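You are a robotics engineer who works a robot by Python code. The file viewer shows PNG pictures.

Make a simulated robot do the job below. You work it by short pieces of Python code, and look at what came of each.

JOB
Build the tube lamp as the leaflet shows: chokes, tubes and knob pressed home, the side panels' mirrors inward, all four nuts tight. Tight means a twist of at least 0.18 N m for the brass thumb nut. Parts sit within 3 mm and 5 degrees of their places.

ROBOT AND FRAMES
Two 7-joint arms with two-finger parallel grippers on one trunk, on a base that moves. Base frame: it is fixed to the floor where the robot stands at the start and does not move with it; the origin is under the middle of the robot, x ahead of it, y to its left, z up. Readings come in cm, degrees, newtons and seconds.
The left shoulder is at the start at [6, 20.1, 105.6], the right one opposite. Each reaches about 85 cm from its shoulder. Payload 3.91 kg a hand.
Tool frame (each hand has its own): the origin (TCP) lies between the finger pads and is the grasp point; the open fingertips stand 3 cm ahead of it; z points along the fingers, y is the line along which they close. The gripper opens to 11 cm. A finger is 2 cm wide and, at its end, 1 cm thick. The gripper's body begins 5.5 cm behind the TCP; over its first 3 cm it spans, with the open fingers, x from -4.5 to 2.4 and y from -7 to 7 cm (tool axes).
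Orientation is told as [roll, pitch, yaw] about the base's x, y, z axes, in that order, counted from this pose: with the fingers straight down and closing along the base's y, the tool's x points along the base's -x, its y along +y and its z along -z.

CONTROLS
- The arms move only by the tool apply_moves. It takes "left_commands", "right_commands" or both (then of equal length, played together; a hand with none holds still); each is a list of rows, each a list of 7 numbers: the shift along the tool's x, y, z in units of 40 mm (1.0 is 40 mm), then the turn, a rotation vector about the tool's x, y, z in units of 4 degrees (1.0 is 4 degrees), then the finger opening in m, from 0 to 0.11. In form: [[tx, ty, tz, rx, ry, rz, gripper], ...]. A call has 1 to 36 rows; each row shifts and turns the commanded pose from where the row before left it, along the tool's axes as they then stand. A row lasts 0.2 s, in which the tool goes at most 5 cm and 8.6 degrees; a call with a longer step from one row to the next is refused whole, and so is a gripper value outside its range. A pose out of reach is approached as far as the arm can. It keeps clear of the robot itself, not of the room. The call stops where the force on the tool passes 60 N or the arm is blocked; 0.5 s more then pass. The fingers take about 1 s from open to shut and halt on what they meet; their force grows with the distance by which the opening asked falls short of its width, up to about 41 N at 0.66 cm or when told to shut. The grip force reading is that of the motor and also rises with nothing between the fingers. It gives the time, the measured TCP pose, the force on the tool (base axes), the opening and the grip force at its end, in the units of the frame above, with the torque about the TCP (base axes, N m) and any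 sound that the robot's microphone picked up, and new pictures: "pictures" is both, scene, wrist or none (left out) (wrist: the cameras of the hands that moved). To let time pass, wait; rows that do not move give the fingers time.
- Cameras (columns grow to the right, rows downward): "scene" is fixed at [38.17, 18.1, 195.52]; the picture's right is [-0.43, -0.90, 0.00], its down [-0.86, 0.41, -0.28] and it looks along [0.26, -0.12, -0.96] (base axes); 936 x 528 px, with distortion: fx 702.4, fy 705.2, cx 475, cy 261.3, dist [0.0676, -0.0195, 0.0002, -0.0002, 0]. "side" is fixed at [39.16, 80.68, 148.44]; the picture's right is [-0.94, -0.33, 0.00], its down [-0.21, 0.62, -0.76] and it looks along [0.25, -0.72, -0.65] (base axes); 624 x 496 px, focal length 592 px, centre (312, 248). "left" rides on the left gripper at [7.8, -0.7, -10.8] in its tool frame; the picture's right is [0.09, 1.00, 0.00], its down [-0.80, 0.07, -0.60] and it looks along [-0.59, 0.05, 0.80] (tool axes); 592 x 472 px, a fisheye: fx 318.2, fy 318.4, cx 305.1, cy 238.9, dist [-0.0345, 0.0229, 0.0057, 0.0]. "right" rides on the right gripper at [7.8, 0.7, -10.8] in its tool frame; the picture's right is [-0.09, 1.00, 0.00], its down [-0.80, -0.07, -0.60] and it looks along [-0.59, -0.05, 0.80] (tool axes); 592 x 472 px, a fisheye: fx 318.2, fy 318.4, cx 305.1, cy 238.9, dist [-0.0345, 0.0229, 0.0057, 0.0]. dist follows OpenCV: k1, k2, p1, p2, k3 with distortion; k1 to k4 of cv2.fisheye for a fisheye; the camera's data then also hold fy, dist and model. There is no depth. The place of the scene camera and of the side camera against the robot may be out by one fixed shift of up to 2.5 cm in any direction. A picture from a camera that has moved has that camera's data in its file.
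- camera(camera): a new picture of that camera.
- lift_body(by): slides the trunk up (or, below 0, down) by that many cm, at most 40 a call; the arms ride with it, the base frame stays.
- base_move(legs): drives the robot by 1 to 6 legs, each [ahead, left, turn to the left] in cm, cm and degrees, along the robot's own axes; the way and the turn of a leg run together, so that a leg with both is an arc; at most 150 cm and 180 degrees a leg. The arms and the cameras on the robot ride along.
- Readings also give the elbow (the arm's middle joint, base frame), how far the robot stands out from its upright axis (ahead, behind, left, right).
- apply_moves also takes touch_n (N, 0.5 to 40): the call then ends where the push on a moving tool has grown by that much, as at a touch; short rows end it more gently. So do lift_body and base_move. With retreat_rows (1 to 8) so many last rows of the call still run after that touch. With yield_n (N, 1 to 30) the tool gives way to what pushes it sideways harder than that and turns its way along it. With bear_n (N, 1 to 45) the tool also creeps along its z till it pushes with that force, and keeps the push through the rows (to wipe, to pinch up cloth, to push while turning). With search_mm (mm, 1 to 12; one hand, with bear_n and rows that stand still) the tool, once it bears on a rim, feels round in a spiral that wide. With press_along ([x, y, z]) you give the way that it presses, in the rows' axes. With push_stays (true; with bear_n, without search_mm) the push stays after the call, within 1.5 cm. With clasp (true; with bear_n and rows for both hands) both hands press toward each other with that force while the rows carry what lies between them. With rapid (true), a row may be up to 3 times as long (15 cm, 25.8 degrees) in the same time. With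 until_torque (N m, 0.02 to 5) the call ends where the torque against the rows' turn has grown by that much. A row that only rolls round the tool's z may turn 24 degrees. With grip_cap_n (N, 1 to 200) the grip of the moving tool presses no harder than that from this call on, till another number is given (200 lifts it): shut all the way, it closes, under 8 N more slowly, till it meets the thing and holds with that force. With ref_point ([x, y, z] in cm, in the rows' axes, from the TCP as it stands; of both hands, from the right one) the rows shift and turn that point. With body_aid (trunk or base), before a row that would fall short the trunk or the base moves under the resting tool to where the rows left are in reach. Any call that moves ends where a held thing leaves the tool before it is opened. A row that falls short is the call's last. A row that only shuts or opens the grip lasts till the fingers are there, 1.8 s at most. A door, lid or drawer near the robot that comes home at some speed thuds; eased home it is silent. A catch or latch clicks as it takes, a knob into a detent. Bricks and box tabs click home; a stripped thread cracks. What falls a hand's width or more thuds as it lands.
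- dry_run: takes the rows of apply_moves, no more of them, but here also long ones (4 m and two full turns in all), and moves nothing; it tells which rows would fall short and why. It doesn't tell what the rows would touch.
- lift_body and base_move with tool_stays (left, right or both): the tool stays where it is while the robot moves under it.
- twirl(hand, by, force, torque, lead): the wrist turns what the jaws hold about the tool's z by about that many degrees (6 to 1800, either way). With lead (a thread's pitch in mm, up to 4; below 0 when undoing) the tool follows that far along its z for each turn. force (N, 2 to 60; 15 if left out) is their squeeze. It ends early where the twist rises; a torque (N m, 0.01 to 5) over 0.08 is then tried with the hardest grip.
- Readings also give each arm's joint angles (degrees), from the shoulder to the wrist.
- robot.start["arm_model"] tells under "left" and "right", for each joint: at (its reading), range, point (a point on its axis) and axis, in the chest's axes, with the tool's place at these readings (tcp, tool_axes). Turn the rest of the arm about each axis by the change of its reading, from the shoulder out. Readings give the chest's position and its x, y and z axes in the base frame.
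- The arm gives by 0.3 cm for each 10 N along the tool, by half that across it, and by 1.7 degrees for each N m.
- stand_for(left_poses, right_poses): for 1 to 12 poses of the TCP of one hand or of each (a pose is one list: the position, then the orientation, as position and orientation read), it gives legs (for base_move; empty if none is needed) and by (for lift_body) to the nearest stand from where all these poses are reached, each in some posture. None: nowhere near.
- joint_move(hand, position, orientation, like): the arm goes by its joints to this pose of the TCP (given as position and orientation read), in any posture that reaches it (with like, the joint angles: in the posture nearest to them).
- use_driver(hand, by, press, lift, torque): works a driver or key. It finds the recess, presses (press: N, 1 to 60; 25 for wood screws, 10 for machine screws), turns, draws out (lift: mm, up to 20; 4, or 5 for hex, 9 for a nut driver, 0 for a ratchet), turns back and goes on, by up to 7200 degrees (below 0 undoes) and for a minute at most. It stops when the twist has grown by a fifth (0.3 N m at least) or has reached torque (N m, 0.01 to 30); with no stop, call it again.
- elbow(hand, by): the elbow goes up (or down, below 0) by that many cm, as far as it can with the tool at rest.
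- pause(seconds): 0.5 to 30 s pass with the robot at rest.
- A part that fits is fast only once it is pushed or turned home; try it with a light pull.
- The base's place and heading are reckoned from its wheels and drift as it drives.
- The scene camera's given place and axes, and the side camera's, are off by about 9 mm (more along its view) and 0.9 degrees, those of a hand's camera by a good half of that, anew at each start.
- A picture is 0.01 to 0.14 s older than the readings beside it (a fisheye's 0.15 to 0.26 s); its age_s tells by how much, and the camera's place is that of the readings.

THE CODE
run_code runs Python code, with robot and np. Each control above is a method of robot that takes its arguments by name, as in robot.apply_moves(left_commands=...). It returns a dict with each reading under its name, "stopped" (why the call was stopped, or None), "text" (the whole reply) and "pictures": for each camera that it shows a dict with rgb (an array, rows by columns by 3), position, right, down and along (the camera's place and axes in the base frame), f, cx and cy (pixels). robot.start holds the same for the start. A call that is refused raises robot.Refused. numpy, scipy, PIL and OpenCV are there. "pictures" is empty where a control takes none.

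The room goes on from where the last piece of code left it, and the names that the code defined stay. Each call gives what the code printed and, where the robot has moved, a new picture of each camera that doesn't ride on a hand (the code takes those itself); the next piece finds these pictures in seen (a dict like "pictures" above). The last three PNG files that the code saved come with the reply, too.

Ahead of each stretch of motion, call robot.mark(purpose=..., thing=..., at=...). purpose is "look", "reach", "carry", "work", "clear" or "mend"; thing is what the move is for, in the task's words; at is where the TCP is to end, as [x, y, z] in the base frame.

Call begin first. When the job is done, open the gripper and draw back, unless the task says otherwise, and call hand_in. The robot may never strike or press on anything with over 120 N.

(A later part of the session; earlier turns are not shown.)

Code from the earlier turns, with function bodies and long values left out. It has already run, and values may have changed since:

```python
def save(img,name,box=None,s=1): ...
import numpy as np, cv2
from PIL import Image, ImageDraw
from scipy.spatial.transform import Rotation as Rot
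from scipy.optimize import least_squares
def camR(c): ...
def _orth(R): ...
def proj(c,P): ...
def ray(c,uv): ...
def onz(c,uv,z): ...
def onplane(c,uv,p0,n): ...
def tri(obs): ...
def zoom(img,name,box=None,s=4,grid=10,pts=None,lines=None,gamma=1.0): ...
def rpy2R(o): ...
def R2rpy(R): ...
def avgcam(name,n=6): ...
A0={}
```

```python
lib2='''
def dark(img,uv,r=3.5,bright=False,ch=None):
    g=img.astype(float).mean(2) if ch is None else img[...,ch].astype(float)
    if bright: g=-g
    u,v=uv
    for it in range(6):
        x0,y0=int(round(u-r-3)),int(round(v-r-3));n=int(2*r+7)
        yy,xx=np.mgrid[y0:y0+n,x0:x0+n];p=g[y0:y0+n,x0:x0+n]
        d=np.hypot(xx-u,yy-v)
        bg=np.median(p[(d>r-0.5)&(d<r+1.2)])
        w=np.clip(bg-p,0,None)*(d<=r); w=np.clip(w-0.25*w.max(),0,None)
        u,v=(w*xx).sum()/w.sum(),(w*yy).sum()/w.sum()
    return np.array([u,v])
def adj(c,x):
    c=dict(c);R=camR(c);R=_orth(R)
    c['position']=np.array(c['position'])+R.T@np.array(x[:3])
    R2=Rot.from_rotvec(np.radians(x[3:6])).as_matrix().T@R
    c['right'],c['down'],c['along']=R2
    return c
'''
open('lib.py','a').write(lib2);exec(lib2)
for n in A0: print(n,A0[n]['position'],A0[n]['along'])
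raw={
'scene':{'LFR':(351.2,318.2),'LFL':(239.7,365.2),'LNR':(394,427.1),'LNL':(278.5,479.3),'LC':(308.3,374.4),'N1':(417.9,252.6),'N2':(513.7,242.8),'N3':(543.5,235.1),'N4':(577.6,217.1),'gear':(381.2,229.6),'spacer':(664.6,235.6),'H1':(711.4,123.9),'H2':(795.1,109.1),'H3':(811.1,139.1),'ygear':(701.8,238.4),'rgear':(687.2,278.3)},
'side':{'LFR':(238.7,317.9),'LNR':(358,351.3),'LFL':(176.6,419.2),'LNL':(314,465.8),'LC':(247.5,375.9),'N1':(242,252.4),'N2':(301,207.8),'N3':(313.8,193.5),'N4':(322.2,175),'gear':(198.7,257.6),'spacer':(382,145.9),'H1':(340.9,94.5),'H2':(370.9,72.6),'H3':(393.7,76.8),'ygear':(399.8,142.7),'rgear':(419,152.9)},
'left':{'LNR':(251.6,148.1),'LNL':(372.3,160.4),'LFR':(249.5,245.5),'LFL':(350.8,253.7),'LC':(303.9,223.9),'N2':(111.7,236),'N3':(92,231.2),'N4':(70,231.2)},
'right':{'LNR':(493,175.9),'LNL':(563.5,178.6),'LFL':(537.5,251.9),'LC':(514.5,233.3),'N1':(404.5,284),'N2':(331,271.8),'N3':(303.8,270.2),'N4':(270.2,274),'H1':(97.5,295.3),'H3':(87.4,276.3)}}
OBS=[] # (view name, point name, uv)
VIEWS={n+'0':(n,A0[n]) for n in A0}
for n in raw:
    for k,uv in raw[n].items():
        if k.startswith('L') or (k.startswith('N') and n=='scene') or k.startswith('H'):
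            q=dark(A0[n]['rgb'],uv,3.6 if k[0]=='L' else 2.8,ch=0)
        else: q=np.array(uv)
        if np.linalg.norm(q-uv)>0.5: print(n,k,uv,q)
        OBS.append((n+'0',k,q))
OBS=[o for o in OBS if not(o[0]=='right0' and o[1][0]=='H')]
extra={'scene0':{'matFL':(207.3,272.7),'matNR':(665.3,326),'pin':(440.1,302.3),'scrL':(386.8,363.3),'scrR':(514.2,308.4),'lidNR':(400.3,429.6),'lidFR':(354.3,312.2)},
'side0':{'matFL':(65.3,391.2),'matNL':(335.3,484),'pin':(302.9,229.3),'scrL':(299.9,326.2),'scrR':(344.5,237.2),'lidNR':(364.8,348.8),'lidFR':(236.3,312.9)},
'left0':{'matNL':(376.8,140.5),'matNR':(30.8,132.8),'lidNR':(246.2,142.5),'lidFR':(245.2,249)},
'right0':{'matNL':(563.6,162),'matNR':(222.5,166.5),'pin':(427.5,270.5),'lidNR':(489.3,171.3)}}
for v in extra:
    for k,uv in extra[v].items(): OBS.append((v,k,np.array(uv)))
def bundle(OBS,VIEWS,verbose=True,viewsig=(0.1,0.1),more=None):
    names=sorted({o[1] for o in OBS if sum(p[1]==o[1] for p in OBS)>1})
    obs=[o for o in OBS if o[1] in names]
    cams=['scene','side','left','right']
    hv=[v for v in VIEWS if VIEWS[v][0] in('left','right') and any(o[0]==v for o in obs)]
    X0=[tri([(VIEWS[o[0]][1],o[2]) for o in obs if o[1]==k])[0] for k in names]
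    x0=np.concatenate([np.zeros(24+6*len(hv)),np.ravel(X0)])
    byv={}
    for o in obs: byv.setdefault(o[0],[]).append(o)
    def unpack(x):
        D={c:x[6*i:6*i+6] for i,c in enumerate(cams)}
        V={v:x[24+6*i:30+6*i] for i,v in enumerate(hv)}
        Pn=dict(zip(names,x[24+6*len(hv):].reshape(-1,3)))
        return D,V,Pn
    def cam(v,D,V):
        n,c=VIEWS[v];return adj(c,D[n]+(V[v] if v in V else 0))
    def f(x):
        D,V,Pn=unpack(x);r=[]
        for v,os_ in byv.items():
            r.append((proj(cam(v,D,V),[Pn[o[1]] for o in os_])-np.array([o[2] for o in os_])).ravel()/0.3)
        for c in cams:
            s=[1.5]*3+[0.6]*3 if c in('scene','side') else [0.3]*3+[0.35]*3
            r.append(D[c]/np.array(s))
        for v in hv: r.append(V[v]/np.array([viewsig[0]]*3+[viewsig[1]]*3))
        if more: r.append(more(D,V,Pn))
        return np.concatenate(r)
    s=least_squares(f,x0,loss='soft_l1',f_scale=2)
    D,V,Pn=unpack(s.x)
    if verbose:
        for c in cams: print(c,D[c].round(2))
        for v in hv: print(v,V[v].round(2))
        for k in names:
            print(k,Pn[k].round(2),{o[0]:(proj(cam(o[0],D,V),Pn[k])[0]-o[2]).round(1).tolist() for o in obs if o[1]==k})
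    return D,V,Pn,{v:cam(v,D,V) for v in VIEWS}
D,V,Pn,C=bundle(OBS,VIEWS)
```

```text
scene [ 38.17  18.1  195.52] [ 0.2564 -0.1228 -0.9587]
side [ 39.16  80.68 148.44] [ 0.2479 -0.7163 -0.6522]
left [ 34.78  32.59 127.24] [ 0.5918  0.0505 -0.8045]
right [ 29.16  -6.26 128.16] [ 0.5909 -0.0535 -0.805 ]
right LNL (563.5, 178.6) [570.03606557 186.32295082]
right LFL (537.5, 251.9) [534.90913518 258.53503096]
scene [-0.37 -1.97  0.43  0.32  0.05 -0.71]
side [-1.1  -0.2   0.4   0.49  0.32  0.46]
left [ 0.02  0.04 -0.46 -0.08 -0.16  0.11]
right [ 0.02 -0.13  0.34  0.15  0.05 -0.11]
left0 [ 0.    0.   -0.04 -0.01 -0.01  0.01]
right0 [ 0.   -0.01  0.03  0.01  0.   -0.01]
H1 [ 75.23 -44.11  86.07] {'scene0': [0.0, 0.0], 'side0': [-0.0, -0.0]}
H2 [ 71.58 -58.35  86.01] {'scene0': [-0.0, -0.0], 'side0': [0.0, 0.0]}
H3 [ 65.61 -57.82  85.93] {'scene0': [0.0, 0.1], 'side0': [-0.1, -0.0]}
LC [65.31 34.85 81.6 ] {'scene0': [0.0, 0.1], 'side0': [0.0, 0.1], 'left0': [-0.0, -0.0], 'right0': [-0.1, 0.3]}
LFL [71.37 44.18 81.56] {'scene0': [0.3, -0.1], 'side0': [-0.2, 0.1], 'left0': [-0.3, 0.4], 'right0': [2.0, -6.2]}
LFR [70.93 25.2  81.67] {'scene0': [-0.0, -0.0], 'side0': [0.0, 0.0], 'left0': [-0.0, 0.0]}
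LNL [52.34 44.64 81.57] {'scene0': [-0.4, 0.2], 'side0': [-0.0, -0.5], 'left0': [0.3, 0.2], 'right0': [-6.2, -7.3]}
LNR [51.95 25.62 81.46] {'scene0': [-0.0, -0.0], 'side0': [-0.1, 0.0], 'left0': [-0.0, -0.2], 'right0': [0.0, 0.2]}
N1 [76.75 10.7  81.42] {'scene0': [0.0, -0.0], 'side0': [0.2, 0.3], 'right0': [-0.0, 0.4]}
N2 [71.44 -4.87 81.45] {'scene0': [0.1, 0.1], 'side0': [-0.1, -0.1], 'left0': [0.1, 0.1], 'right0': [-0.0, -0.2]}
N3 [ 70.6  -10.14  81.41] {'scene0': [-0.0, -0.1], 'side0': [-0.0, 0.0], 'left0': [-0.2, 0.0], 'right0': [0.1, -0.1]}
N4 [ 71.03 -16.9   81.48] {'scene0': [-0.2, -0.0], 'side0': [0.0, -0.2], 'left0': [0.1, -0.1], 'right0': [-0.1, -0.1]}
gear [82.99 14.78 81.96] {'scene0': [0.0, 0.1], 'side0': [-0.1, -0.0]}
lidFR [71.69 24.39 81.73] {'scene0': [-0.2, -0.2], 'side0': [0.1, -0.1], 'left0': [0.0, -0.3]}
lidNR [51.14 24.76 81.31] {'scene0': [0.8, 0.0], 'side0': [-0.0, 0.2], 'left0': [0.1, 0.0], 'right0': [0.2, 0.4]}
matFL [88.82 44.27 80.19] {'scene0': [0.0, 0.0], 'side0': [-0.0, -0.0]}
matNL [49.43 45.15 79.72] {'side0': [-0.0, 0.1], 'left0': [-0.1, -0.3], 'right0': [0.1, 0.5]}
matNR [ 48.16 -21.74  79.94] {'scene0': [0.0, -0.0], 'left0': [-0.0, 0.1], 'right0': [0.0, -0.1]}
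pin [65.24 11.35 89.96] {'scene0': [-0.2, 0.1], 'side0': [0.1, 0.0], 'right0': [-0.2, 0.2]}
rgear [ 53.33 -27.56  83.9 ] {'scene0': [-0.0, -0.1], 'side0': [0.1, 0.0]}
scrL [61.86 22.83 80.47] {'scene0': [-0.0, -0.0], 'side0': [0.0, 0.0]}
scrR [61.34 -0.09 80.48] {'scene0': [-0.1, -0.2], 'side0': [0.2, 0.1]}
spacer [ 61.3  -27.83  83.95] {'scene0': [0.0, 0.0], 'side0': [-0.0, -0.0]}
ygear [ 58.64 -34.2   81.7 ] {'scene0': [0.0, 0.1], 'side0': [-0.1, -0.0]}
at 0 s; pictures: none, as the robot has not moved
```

```python
OBS=[o for o in OBS if not(o[0]=='right0' and o[1] in('LNL','LFL'))]
OBS+=[('right0','LNL',np.array((563.5,178.6))),('right0','LFL',np.array((537.5,251.9)))]
D,V,Pn,C=bundle(OBS,VIEWS,verbose=False)
print(D)
def T(name,**kw):
    p,e=tri([(C[k+'0'],v) for k,v in kw.items()]);print(name,p.round(2),[x.tolist() for x in e]);return p
T('studFL',scene=(368.3,294.2),side=(244.6,258))
T('studFR',scene=(480.7,245.5),side=(290.8,189),right=(370.3,299))
T('studNL',scene=(415.3,408),side=(366.8,288),right=(494.3,202),left=(211.8,173))
T('studNR',scene=(531.8,355.6),side=(398,212),right=(378.8,204.3))
T('wall L near',scene=(392.8,329.8),side=(287.8,276.3))
T('wall L far',scene=(390.5,324),side=(281.3,275))
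T('wall R near',scene=(490.3,288.3),side=(322.5,213.8),right=(376.3,261.5))
T('wall R far',scene=(487.5,282.8),side=(317.5,212.6),right=(377.3,266))
T('sock1 top L near',scene=(398.8,338),side=(295.5,277.2))
T('sock4 top R near',scene=(489.8,297),side=(328.2,217.3))
T('knob',scene=(452.8,240.8),side=(259,231))
T('pcb L far',scene=(383,302),side=(256.5,277))
T('postNL top outer',scene=(412.3,414),side=(370.3,301),left=(217.5,161.5),right=(494,192.3))
T('base NL bottom',scene=(417,419),side=(366,339))
T('choke1 a',scene=(583.5,239),side=(341,176.5))
for nm,uv in [('A',[(572,248),(583.5,239),(591.3,248.3),(579.8,257.3)]),('B',[(596.5,232.5),(609.5,225.8),(615.2,236.5),(602.5,243.3)])]:
    print(nm,onz(C['scene0'],uv,82.6).round(2))
for nm,a,b in [('grey FL',(207.5,263),(72.3,345.5)),('grey FR',(310,223),(143.7,263.5)),('p2 L',(213.5,281.5),(93,351)),('p2 R',(317.3,239.5),(161.3,268.3)),('p3 L',(221.3,303.8),(118.5,359.5)),('p3 R',(326,261),(184.3,274.3)),('pur L',(236,325.5),(143.5,385)),('pur R',(337,283),(204.3,298.8)),('pur L bot',(242.5,330),(148.3,400.3)),('p3 L bot',(234,312.5),(128.5,394)),('handle L',(298.5,408.7),(270.3,393.5)),('handle R',(334.7,393.3),(286.3,361.2))]:
    T(nm,scene=a,side=b)
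for nm,a,b,c in [('t1 cap near L',(542.6,306.3),(363.3,215),(331.3,222.8)),('t1 cap far L',(539.2,296.7),(354.3,213.3),(331.3,232)),('t1 cap near R',(559.8,298.3),(367,207.2),(314.2,223.5)),('t1 cap far R',(555.5,288.7),(358.3,206),(314.5,233)),('t1 tip L',(540.2,288.5),(348.8,212),(326.8,236.3)),('t1 tip R',(549,285.3),(351,208.3),(318.8,236.6))]:
    T(nm,scene=a,side=b,right=c)
T('t1 end L',scene=(566.8,347),right=(325,181))
T('t1 end R',scene=(575.5,343),right=(316,182))
```

```text
{'scene': array([-0.50311814, -1.92985838,  0.26293978,  0.38717476,  0.08976101,
       -0.78736364]), 'side': array([-1.10389585, -0.20198163,  0.32062965,  0.42383312,  0.25015478,
        0.41251343]), 'left': array([ 0.01408004, -0.03266099, -0.40595902, -0.16453791, -0.08475275,
        0.10574538]), 'right': array([ 0.02663679, -0.06194509,  0.30822036,  0.23277043, -0.01946182,
       -0.01651289])}
studFL [71.21 20.92 90.06] [[-0.2, -0.3], [0.4, 0.1]]
studFR [71.04  1.65 89.92] [[0.6, -0.1], [-0.2, 0.2], [0.4, 0.1]]
studNL [52.42 21.28 89.86] [[-1.1, -0.3], [-0.5, 0.5], [0.4, 0.1], [-1.9, -1.1]]
studNR [52.    2.07 89.75] [[0.1, 0.1], [0.2, 0.3], [-0.0, 0.5]]
wall L near [65.02 19.68 87.11] [[0.3, 0.4], [-0.5, -0.1]]
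wall L far [66.06 19.65 87.04] [[0.2, 0.3], [-0.4, -0.1]]
wall R near [64.83  2.86 86.94] [[0.3, -0.5], [0.0, 0.0], [0.4, -0.3]]
wall R far [65.73  2.98 87.12] [[0.0, 0.1], [-0.2, -0.2], [0.0, -0.2]]
sock1 top L near [63.68 19.37 86.97] [[-0.5, -0.7], [0.8, 0.2]]
sock4 top R near [63.53  3.64 87.06] [[-0.1, -0.2], [0.2, 0.0]]
knob [76.32  4.46 81.46] [[-0.0, -0.1], [0.1, 0.0]]
pcb L far [70.37 19.39 85.11] [[0.1, 0.2], [-0.3, -0.1]]
postNL top outer [51.68 21.92 88.15] [[0.8, 1.3], [-0.8, 0.3], [-0.2, 0.5], [0.0, 0.4]]
base NL bottom [51.74 21.9  80.03] [[0.0, 0.1], [-0.1, -0.0]]
choke1 a [ 66.92 -15.74  82.52] [[0.1, 0.2], [-0.2, -0.0]]
A [[ 66.32 -13.21  82.6 ]
 [ 66.93 -15.71  82.6 ]
 [ 64.91 -16.14  82.6 ]
 [ 64.31 -13.65  82.6 ]]
B [[ 67.04 -18.25  82.6 ]
 [ 67.18 -20.83  82.6 ]
 [ 65.07 -20.8   82.6 ]
 [ 64.9  -18.28  82.6 ]]
grey FL [87.15 42.04 87.8 ] [[0.2, 0.2], [-0.4, -0.1]]
grey FR [86.55 24.96 88.1 ] [[0.4, 0.4], [-0.6, -0.2]]
p2 L [83.79 42.13 88.04] [[0.1, 0.1], [-0.2, -0.1]]
p2 R [83.53 24.93 87.94] [[0.3, 0.3], [-0.4, -0.1]]
p3 L [79.91 42.22 87.94] [[0.1, 0.2], [-0.3, -0.1]]
p3 R [79.59 24.99 87.91] [[0.3, 0.3], [-0.4, -0.1]]
pur L [77.1  42.22 83.75] [[0.1, 0.1], [-0.1, -0.0]]
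pur R [76.86 25.02 83.61] [[0.4, 0.5], [-0.6, -0.2]]
pur L bot [77.05 42.25 80.4 ] [[0.1, 0.1], [-0.1, -0.0]]
p3 L bot [80.15 42.41 80.74] [[0.7, 0.8], [-1.3, -0.3]]
handle L [60.71 37.88 83.37] [[-0.1, -0.1], [0.2, 0.0]]
handle R [60.62 31.99 83.11] [[-0.3, -0.4], [0.5, 0.1]]
t1 cap near L [59.28 -4.37 82.7 ] [[1.3, -0.1], [-0.1, 0.6], [0.8, 0.6]]
t1 cap far L [61.04 -4.49 82.7 ] [[0.6, -0.2], [-0.2, 0.1], [0.5, -0.1]]
t1 cap near R [59.36 -7.44 82.38] [[0.2, 0.4], [-0.1, 0.2], [-0.1, 0.5]]
t1 cap far R [61.15 -7.51 82.36] [[0.0, 0.3], [-0.5, -0.4], [-0.0, -0.5]]
t1 tip L [62.32 -5.34 82.11] [[0.4, -0.0], [-0.2, -0.0], [0.3, -0.1]]
t1 tip R [62.28 -6.84 81.99] [[-0.4, -0.0], [-0.1, -0.3], [-0.2, -0.4]]
t1 end L [51.87 -5.06 81.27] [[0.2, -0.3], [0.3, -0.2]]
t1 end R [51.81 -6.55 81.58] [[0.1, -0.1], [0.1, -0.1]]
at 0 s; pictures: none, as the robot has not moved
```

```python
lib3='''
def ortho(c,name,o,eu,ev,ur,vr,ppc=60,grid=1,gamma=1.0,lines=None,ret=False):
    # picture: columns along eu, rows along -ev (ev is up)
    o,eu,ev=[np.array(a,float) for a in(o,eu,ev)]
    W,H=int((ur[1]-ur[0])*ppc),int((vr[1]-vr[0])*ppc)
    U,Vv=np.meshgrid(ur[0]+np.arange(W)/ppc,vr[1]-np.arange(H)/ppc)
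    P=o+U.reshape(-1,1)*eu+Vv.reshape(-1,1)*ev
    uv=proj(c,P).astype(np.float32)
    a=cv2.remap(np.asarray(c['rgb'],np.float32),uv[:,0].reshape(H,W),uv[:,1].reshape(H,W),cv2.INTER_CUBIC)
    a=np.clip(a,0,255)
    if ret: return a
    if gamma!=1:a=255*(a/255)**gamma
    im=Image.fromarray(a.astype(np.uint8));d=ImageDraw.Draw(im)
    T=lambda u,v:((u-ur[0])*ppc,(vr[1]-v)*ppc)
    if grid:
        us=np.arange(np.ceil(ur[0]/grid)*grid,ur[1],grid);vs=np.arange(np.ceil(vr[0]/grid)*grid,vr[1],grid)
        for u in us:
            d.text((T(u,0)[0]+2,2),'%g'%round(u,2),fill=(255,255,0));d.line([T(u,0)[0],0,T(u,0)[0],10],fill=(255,255,0))
            for v in vs:
                x,y=T(u,v);d.line([x-2,y,x+2,y],fill=(255,255,0));d.line([x,y-2,x,y+2],fill=(255,255,0))
        for v in vs: d.text((2,T(0,v)[1]-5),'%g'%round(v,2),fill=(255,255,0))
    if lines is not None:
        for l in lines: d.line([T(*p) for p in l],fill=(255,0,0))
    if name: im.save(name)
    return im
def stack(ims,name,horiz=False):
    if horiz:
        W=sum(i.width for i in ims)+4*len(ims);H=max(i.height for i in ims)
    else:
        H=sum(i.height for i in ims)+4*len(ims);W=max(i.width for i in ims)
    o=Image.new('RGB',(W,H));p=0
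    for i in ims:
        o.paste(i,(p,0) if horiz else (0,p));p+=(i.width if horiz else i.height)+4
    o.save(name)
'''
open('lib.py','a').write(lib3);exec(lib3)
LO=np.array([61.63,11.42,0]);LY=-1.25
def setL():
    global EU,EV,EZ
    a=np.radians(LY);EU=np.array([np.cos(a),np.sin(a),0]);EV=np.array([-np.sin(a),np.cos(a),0]);EZ=np.array([0,0,1.])
setL()
def L(u,v,z): return LO+u*EU+v*EV+z*EZ
def toL(p): 
    p=np.array(p)-LO;return np.stack([p@EU,p@EV,p@EZ],-1)
# top views: columns = -v (right), up = u
def top(c,name,z,ur,rr,**k): return ortho(c,name,L(0,0,z),-EV,EU,rr,ur,**k)
stack([top(C['scene0'],None,85.1,(2,11),(-11,11),gamma=0.6),top(C['side0'],None,85.1,(2,11),(-11,11),gamma=0.6)],'a.png')
stack([top(C['scene0'],None,87.05,(0,6),(-11,11),gamma=0.6),top(C['side0'],None,87.05,(0,6),(-11,11),gamma=0.6),ortho(C['right0'],None,L(2.0,0,0),-EV,EZ,(-11,11),(82,90),gamma=0.5)],'b.png')
stack([top(C['scene0'],None,88.2,(-11.5,11.5),(-11.5,11.5),ppc=34),top(C['side0'],None,88.2,(-11.5,11.5),(-11.5,11.5),ppc=34)],'c.png',True)
```

```text
at 0 s; pictures: a.png, b.png, c.png
```

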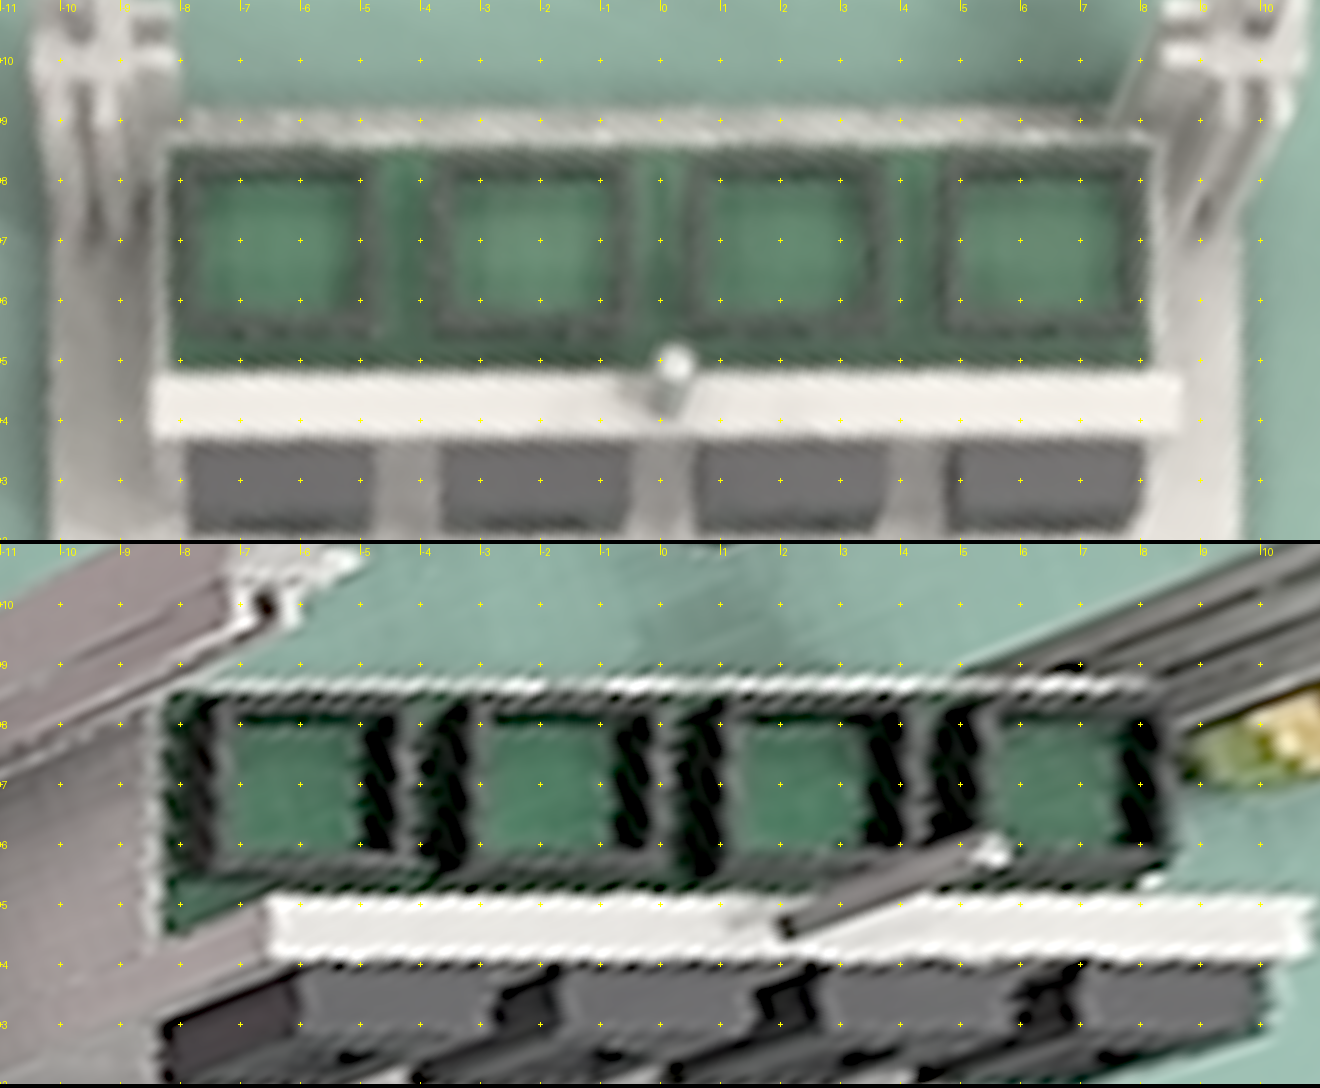

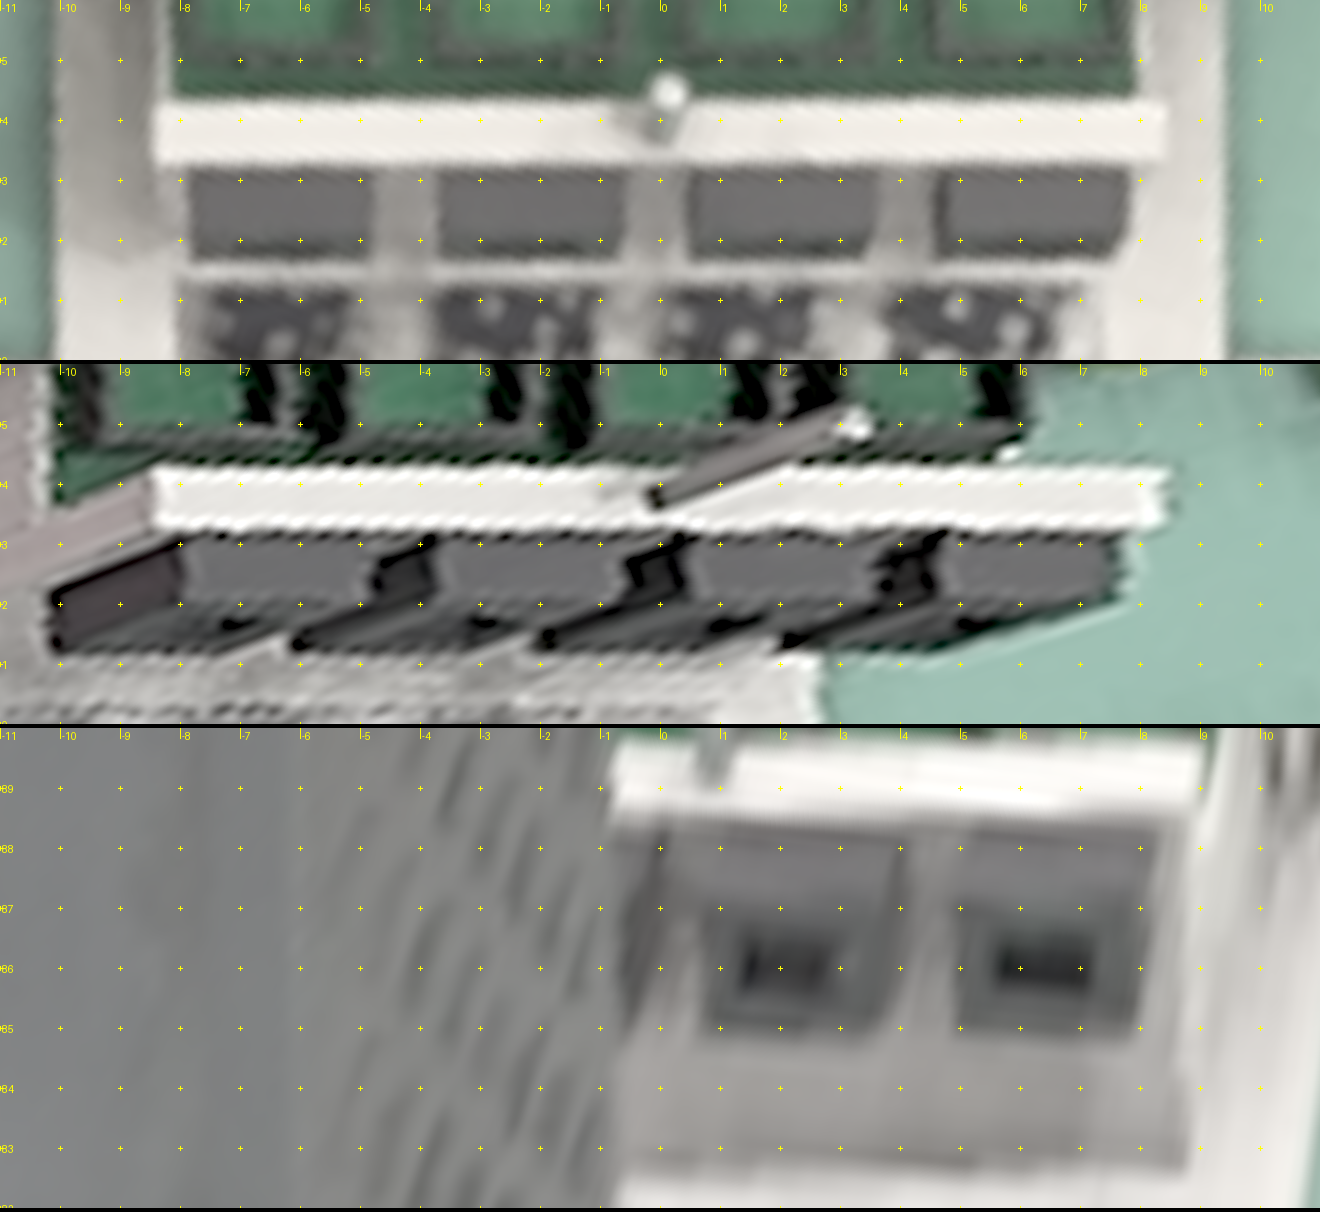

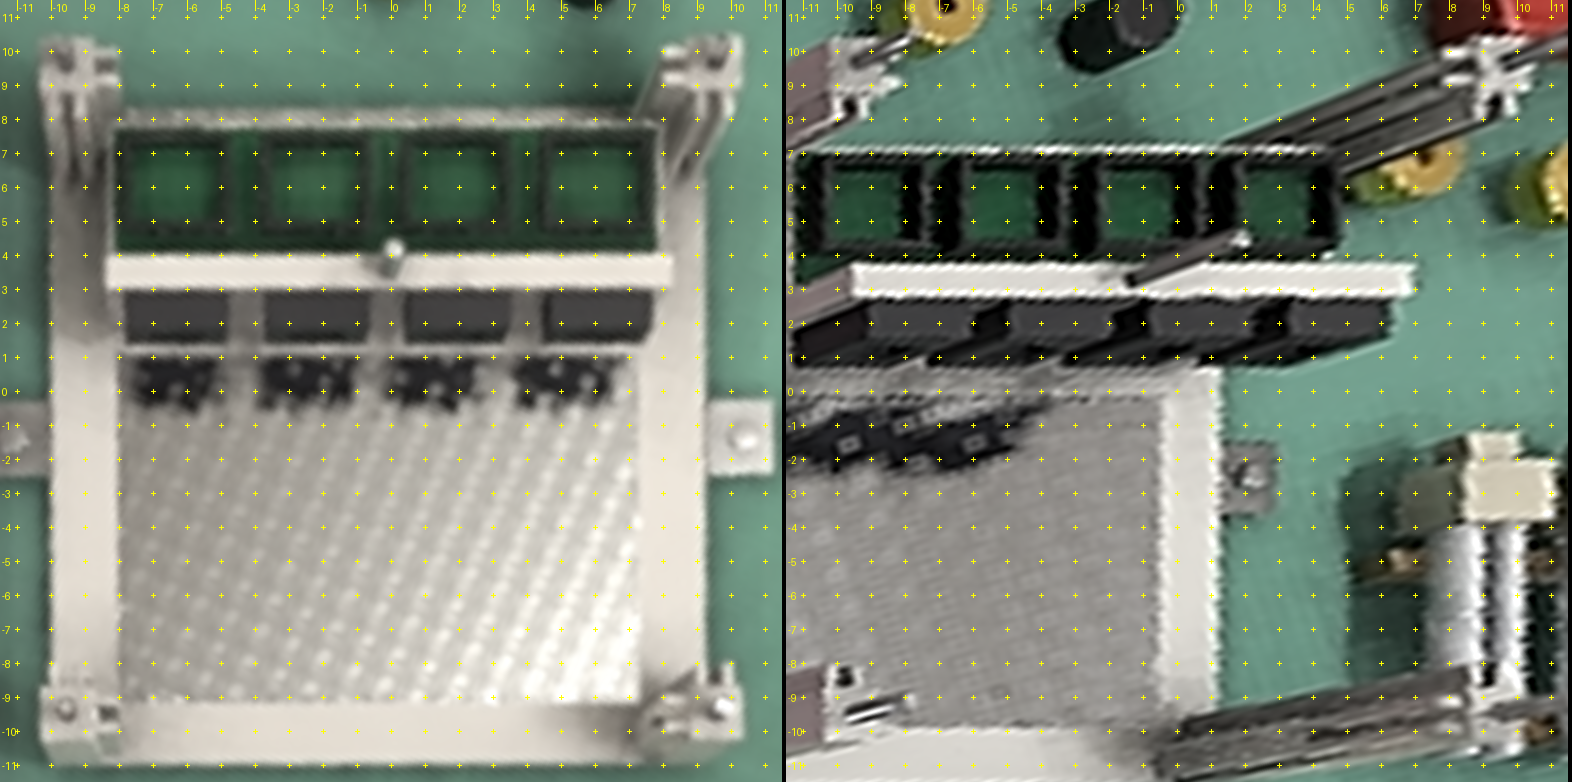

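```python
S=robot.start
def toolpose(r,h): return np.array(r[h+'_position']),rpy2R(r[h+'_orientation'])
ims=[]
for h in ['left','right']:
    p,R=toolpose(S,h)
    c=A0[h]
    print(h,(R.T@(c['position']-p)).round(2),(camR(c)@R).round(4))
# nominal cameras in tool frame
def toolcam(h,img):
    s=1 if h=='left' else -1
    c=dict(A0[h]);p,R=toolpose(S,h)
    M=_orth(camR(A0[h])@R)
    c['position']=np.array([7.8,-0.7*s,-10.8]);c['right'],c['down'],c['along']=M;c['rgb']=img
    return c
for h,nm in [('left','a.png'),('right','b.png')]:
    c=toolcam(h,A0[h]['rgb']);ls=[]
    for sy in(-1,1):
        for x in(-1,1): ls.append(proj(c,[[x,sy*5.5,z] for z in np.linspace(-5.5,3,20)]))
        ls.append(proj(c,[[-1,sy*5.5,3],[1,sy*5.5,3],[1,sy*6.5,3]]))
        for z in (2,1,0,-1,-2): ls.append(proj(c,[[1,sy*5.5,z],[1,sy*6.5,z]]))
    stack([zoom(c['rgb'],None,(90,165,230,325),5.5,lines=ls,gamma=0.6),zoom(c['rgb'],None,(395,165,535,325),5.5,lines=ls,gamma=0.6)],nm,True)
stack([zoom(A0['side']['rgb'],None,(400,100,500,280),6,gamma=0.6),zoom(A0['scene']['rgb'],None,(615,340,760,470),6,gamma=0.6)],'c.png',True)
T('choke4 top',scene=(731,78.5),side=(323,86.3))
T('choke3 top',scene=(454.5,201.5),side=(235,209))
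print(robot.stand_for(left_poses=[[87,33.6,89,0,0,90],[60.7,35,85,0,0,90],[52,21,91,0,0,0],[71,11,89,0,0,90]],right_poses=[[82,-50,84,0,0,0],[68.5,17.6,89,0,0,90],[52,2,91,0,0,0],[81,3,84,0,0,0]])['text'])
```

```text
left [  7.55  -0.84 -10.92] [[ 0.0879  0.9961  0.0023]
 [-0.8003  0.0721 -0.5954]
 [-0.5932  0.0505  0.8035]]
right [  7.89   0.81 -10.79] [[-0.0877  0.9961  0.0015]
 [-0.801  -0.0696 -0.5947]
 [-0.5923 -0.0535  0.804 ]]
choke4 top [ 82.93 -53.88  82.53] [[-0.0, -0.0], [0.0, 0.0]]
choke3 top [82.27  1.43 82.87] [[-0.2, -0.2], [0.2, 0.1]]
legs: [[37.5, 0.0, 0.0]]
by: -20.0
at 0 s; pictures: scene, side, a.png, b.png, c.png
```

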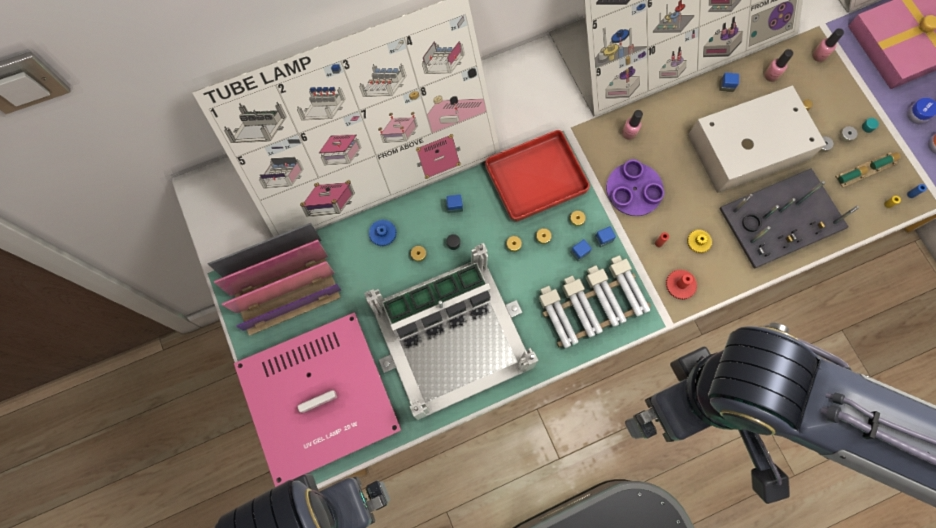

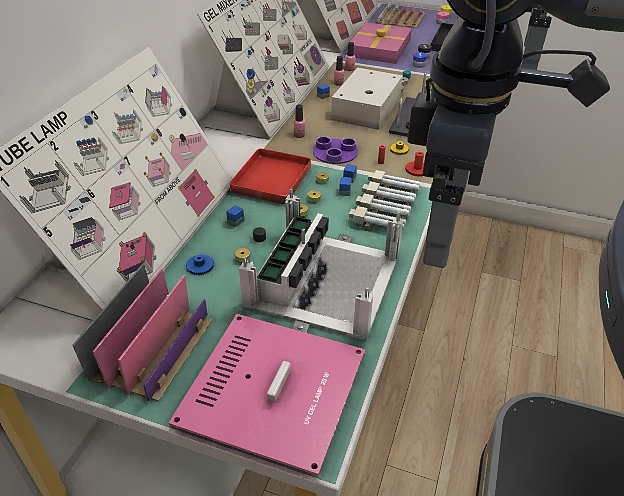

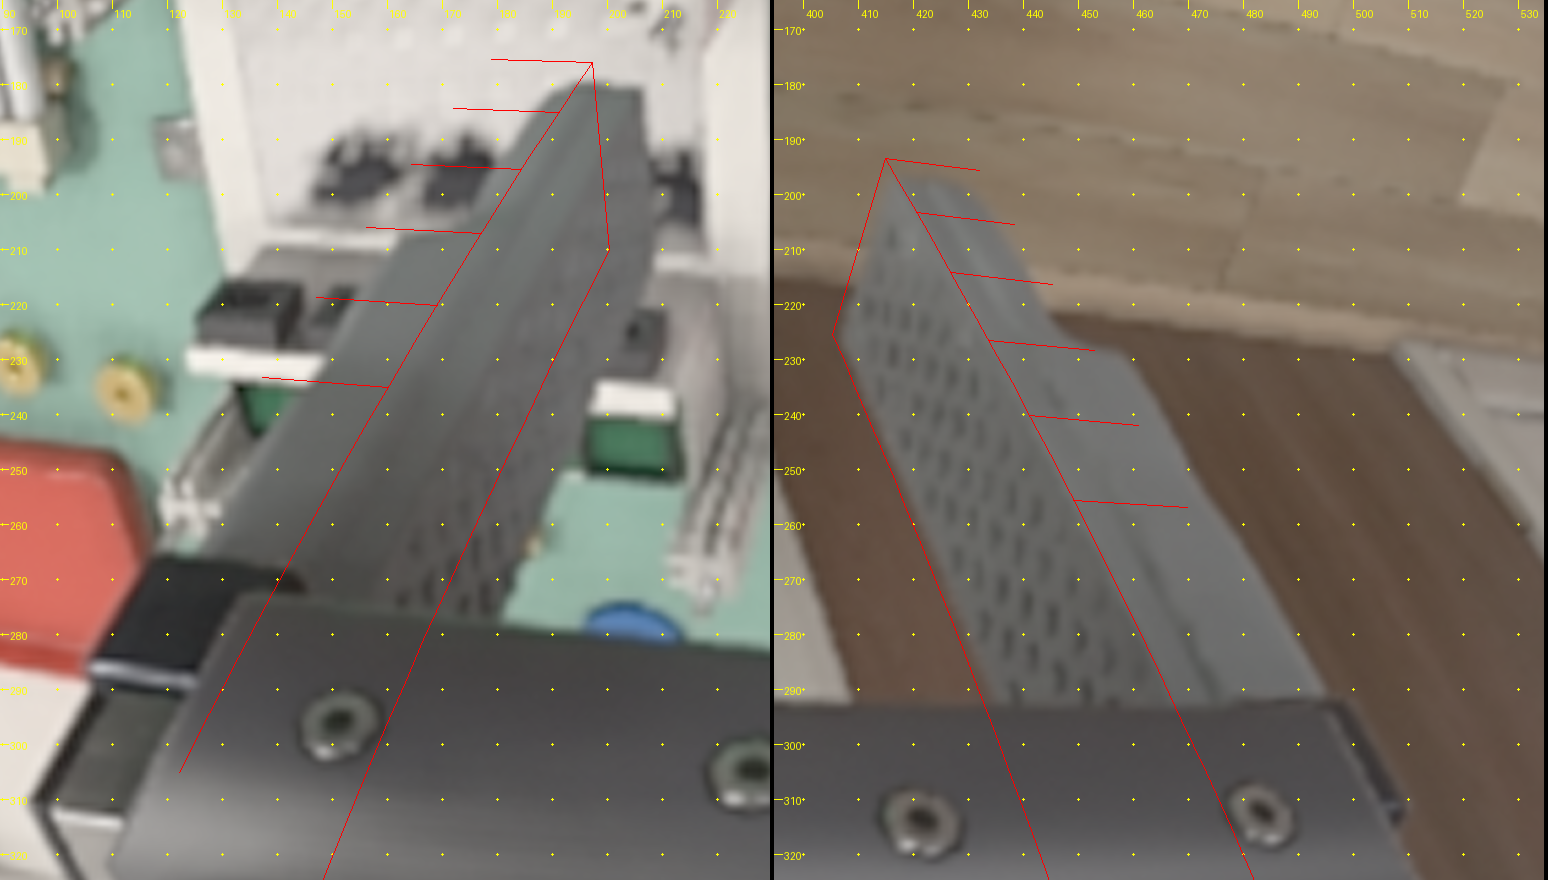

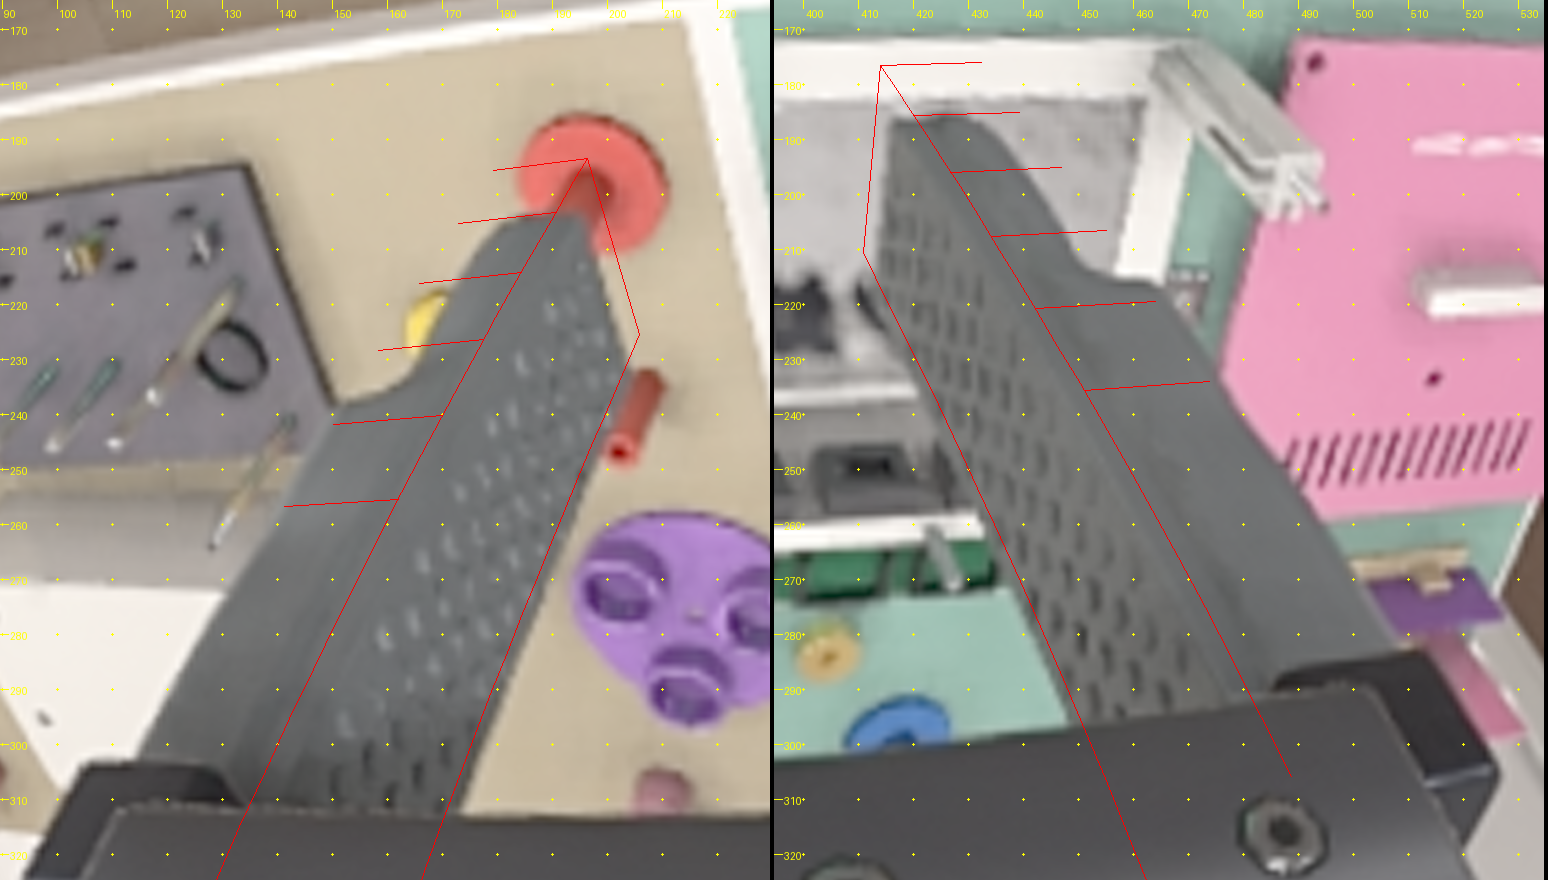

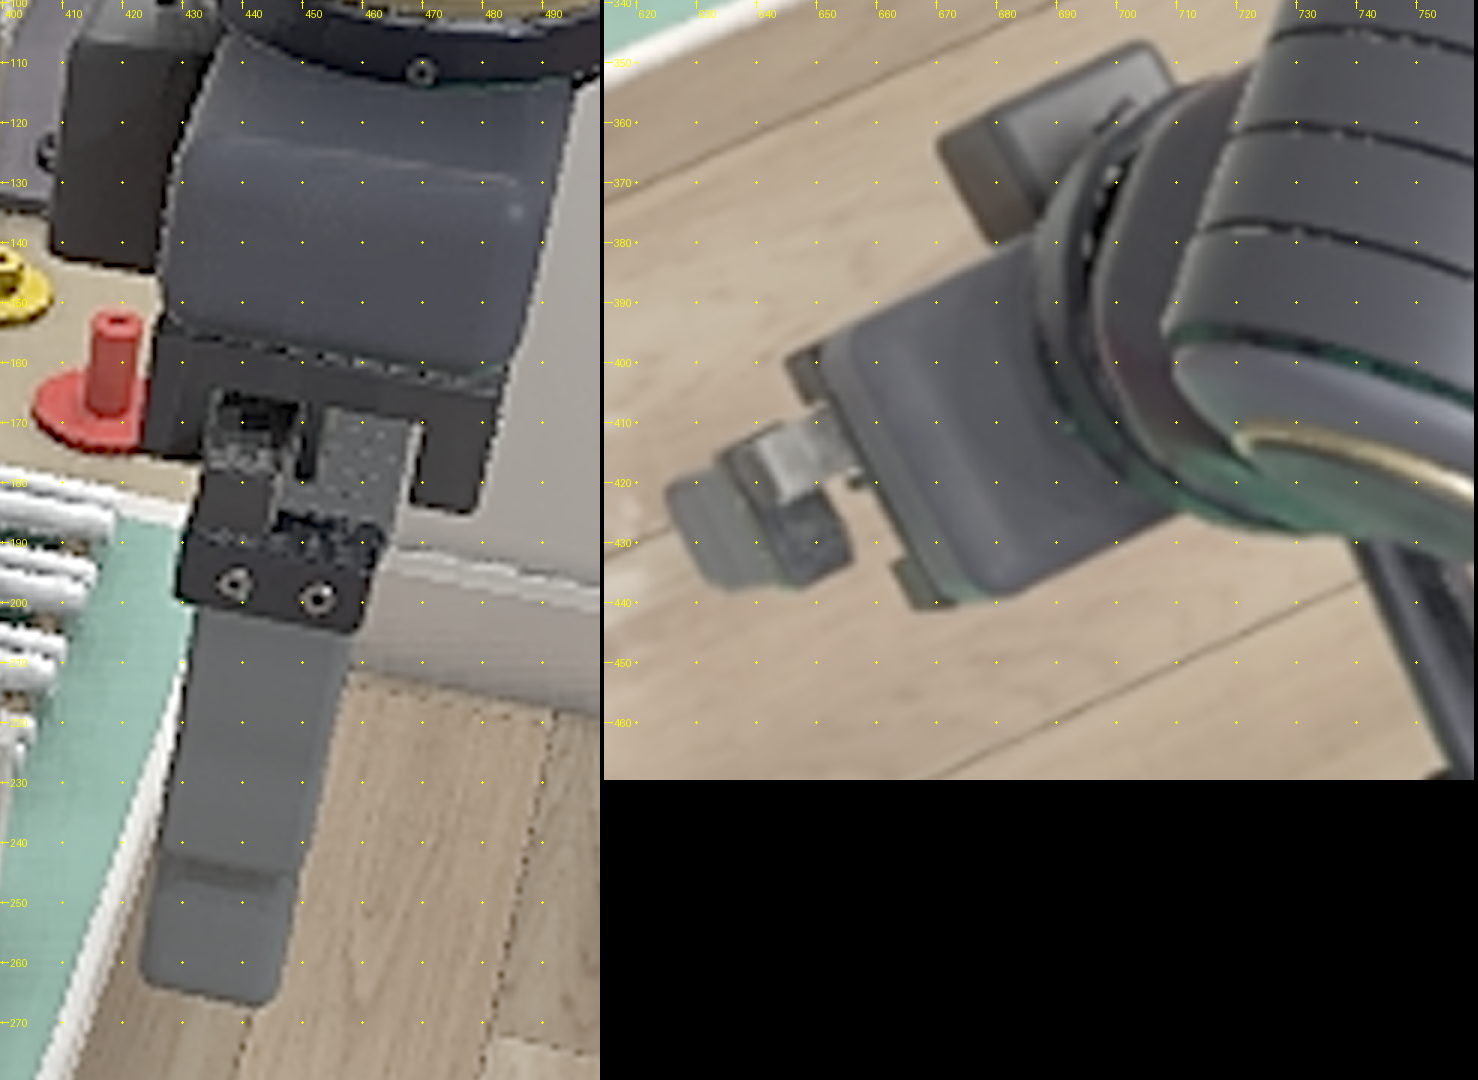

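```python
lib4='''
def Rz(a): return Rot.from_euler('z',a,degrees=True).as_matrix()
def down(yaw,pitch=0,roll=0): return rpy2R([roll,pitch,yaw])
def rowsfrom(p,R,poses):
    rows=[]
    for q,Rq,g in poses:
        q=np.array(q,float)
        t=R.T@(q-p)/4.0;w=Rot.from_matrix(R.T@Rq).as_rotvec(degrees=True)/4.0
        rows.append([float(x) for x in list(t)+list(w)+[min(0.11,max(0,g/100))]]);p,R=q,Rq
    return rows
'''
open('lib.py','a').write(lib4);exec(lib4)
print({k:S[k] for k in ['left_position','left_orientation','left_joint angles','chest position']})
def dry(h,wps,b,r=None):
    p,R=toolpose(r or S,h)
    poses=[(np.array(w[:3])-np.array(b),down(w[3]),5) for w in wps]
    rr=robot.dry_run(**{h+'_commands':rowsfrom(p,R,poses)})
    return rr['text']
b=(24,-3,0)
print(dry('right',[(65.6,-14.7,95,-15),(65.6,-14.7,84.3,-15),(68.5,17.6,98,0),(68.5,17.6,89,0),(68.5,17.6,98,0),(83,-54,98,-25),(83,-54,84.3,-25),(83,-54,98,-25),(60,-6,95,0),(60,-6,84.5,0),(60,17.6,98,0),(61,17.6,89,0),(52,2,98,0),(52,2,91.5,0)],b))
print(dry('left',[(80,33.6,100,90),(80,33.6,89,90),(80,33.6,100,90),(61.6,21,100,0),(61.6,21,89,0),(61.6,21,100,0),(86.9,33.6,100,90),(86.9,33.6,89,90),(86.9,33.6,100,90),(71,11.2,100,90),(52,11.6,100,90),(52,11.6,90,90),(52,21,100,0),(52,21,91.5,0)],b))
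# chest front and base front
print(onplane(C['side0'],[(603,270),(608,330),(622,370),(612,235)],(0,0,0),(0,1,0)).round(1))
print(onz(C['scene0'],[(610,481),(560,500),(660,488)],25).round(1),onz(C['side0'],[(480,480),(495,420),(520,395)],25).round(1))
print('leg',tri([(C['left0'],(329,86)),(C['right0'],(429,96))]))
```

```text
{'left_position': [42.31, 33.43, 116.31], 'left_orientation': [0.0, 0.1, 0.0], 'left_joint angles': [3.2, 8.7, 0.7, 80.5, -20.1, 89.9, -2.6], 'chest position': [0.15, 0.01, 105.51]}
every row is in reach
every row is in reach
[[18.8  0.  84.7]
 [14.3  0.  72.1]
 [ 9.4  0.  63.3]
 [19.6  0.  91.6]]
[[ 25.9 -11.   25. ]
 [ 27.1   1.3  25. ]
 [ 19.9 -20.7  25. ]] [[ 26.8   6.   25. ]
 [ 25.1 -10.6  25. ]
 [ 19.9 -19.9  25. ]]
leg (array([53.74296974, 43.4582534 , -1.20074839]), [array([-0. ,  0.1]), array([ 0. , -0.1])])
at 0 s; pictures: scene, side
```

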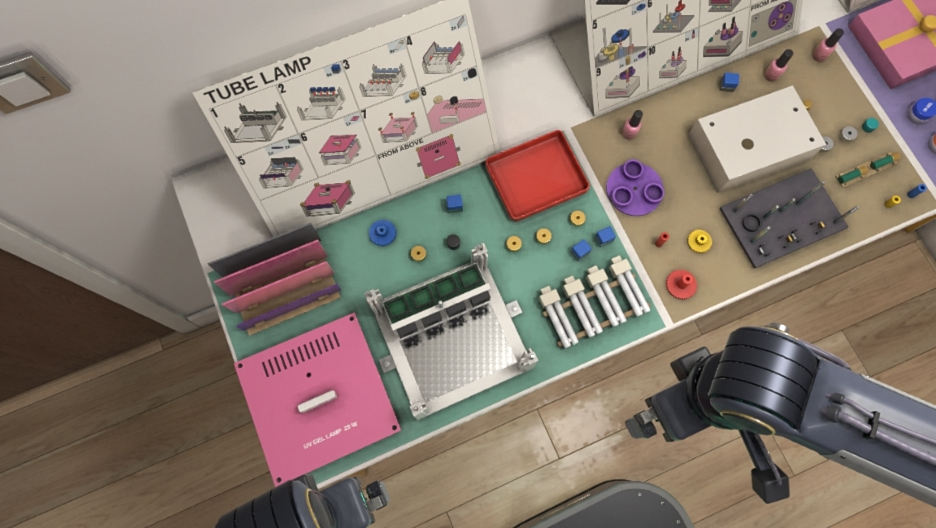

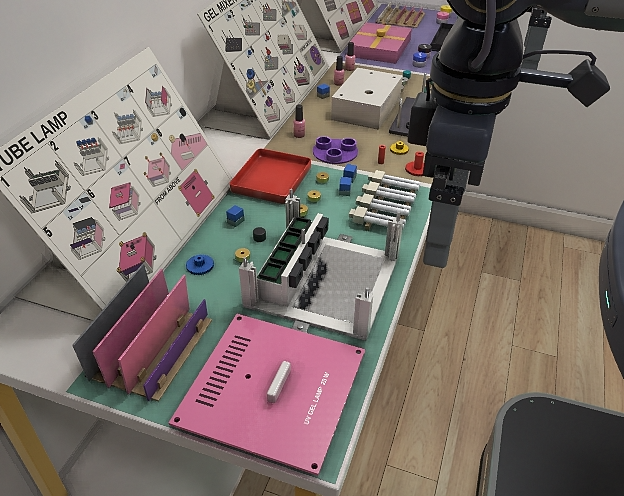

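```python
for b in [(22,0,0),(22,-3,0),(21,-4,0),(20,-5,0)]:
    print(b,dry('right',[(65.6,-14.7,95,13),(68.5,17.6,97,0),(68.5,17.6,89,0),(68.5,17.6,97,0),(83,-54,95,-27),(83,-54,84.3,-27),(83,-54,95,-27)],b)[:300])
    print(b,dry('left',[(86.9,33.6,100,90),(86.9,33.6,89,90),(86.9,33.6,100,90),(52,11.6,98,90),(52,11.6,90,90)],b)[:300])
T('leaflet top R',scene=(467,-3),side=(148,47))
T('leaflet 4',scene=(409,41),side=(130,89))
T('leaflet 1',scene=(215,114),side=(5,181))
T('leaflet 5',scene=(242,161),side=(47,233))
ims=[]
for p in [(65.6,-14.7),(66,-19.5),(82.3,1.4),(83,-54)]:
    ims.append(ortho(C['scene0'],None,(0,0,82.6),(0,-1,0),(1,0,0),(-p[1]-3,-p[1]+3),(p[0]-3,p[0]+3),ppc=60))
stack(ims,'a.png',True)
ims=[]
for p in [(65.6,-14.7),(66,-19.5),(82.3,1.4),(83,-54)]:
    ims.append(ortho(C['side0'],None,(0,0,82.6),(0,-1,0),(1,0,0),(-p[1]-3,-p[1]+3),(p[0]-3,p[0]+3),ppc=60))
stack(ims,'b.png',True)
```

```text
(22, 0, 0) right hand would fall short: row 7 (row 7: joint 4 at its end (1 is at the shoulder); short by 1.2 cm and 0.0 degrees; the last pose is in reach with the trunk moved by 5.0 cm; with body_aid the robot looks for a place from which the rows are in reach)
(22, 0, 0) every row is in reach
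(22, -3, 0) every row is in reach
(22, -3, 0) every row is in reach
(21, -4, 0) every row is in reach
(21, -4, 0) every row is in reach
(20, -5, 0) every row is in reach
(20, -5, 0) every row is in reach
leaflet top R [102.36 -10.17 106.56] [[-1.1, -1.4], [1.4, 0.6]]
leaflet 4 [ 1.0097e+02 -1.0000e-01  1.0324e+02] [[0.2, 0.3], [-0.3, -0.1]]
leaflet 1 [101.38  30.32 103.4 ] [[-0.4, -0.3], [0.5, 0.2]]
leaflet 5 [97.38 30.32 95.36] [[-0.3, -0.3], [0.4, 0.1]]
at 0 s; pictures: scene, side, a.png, b.png
```

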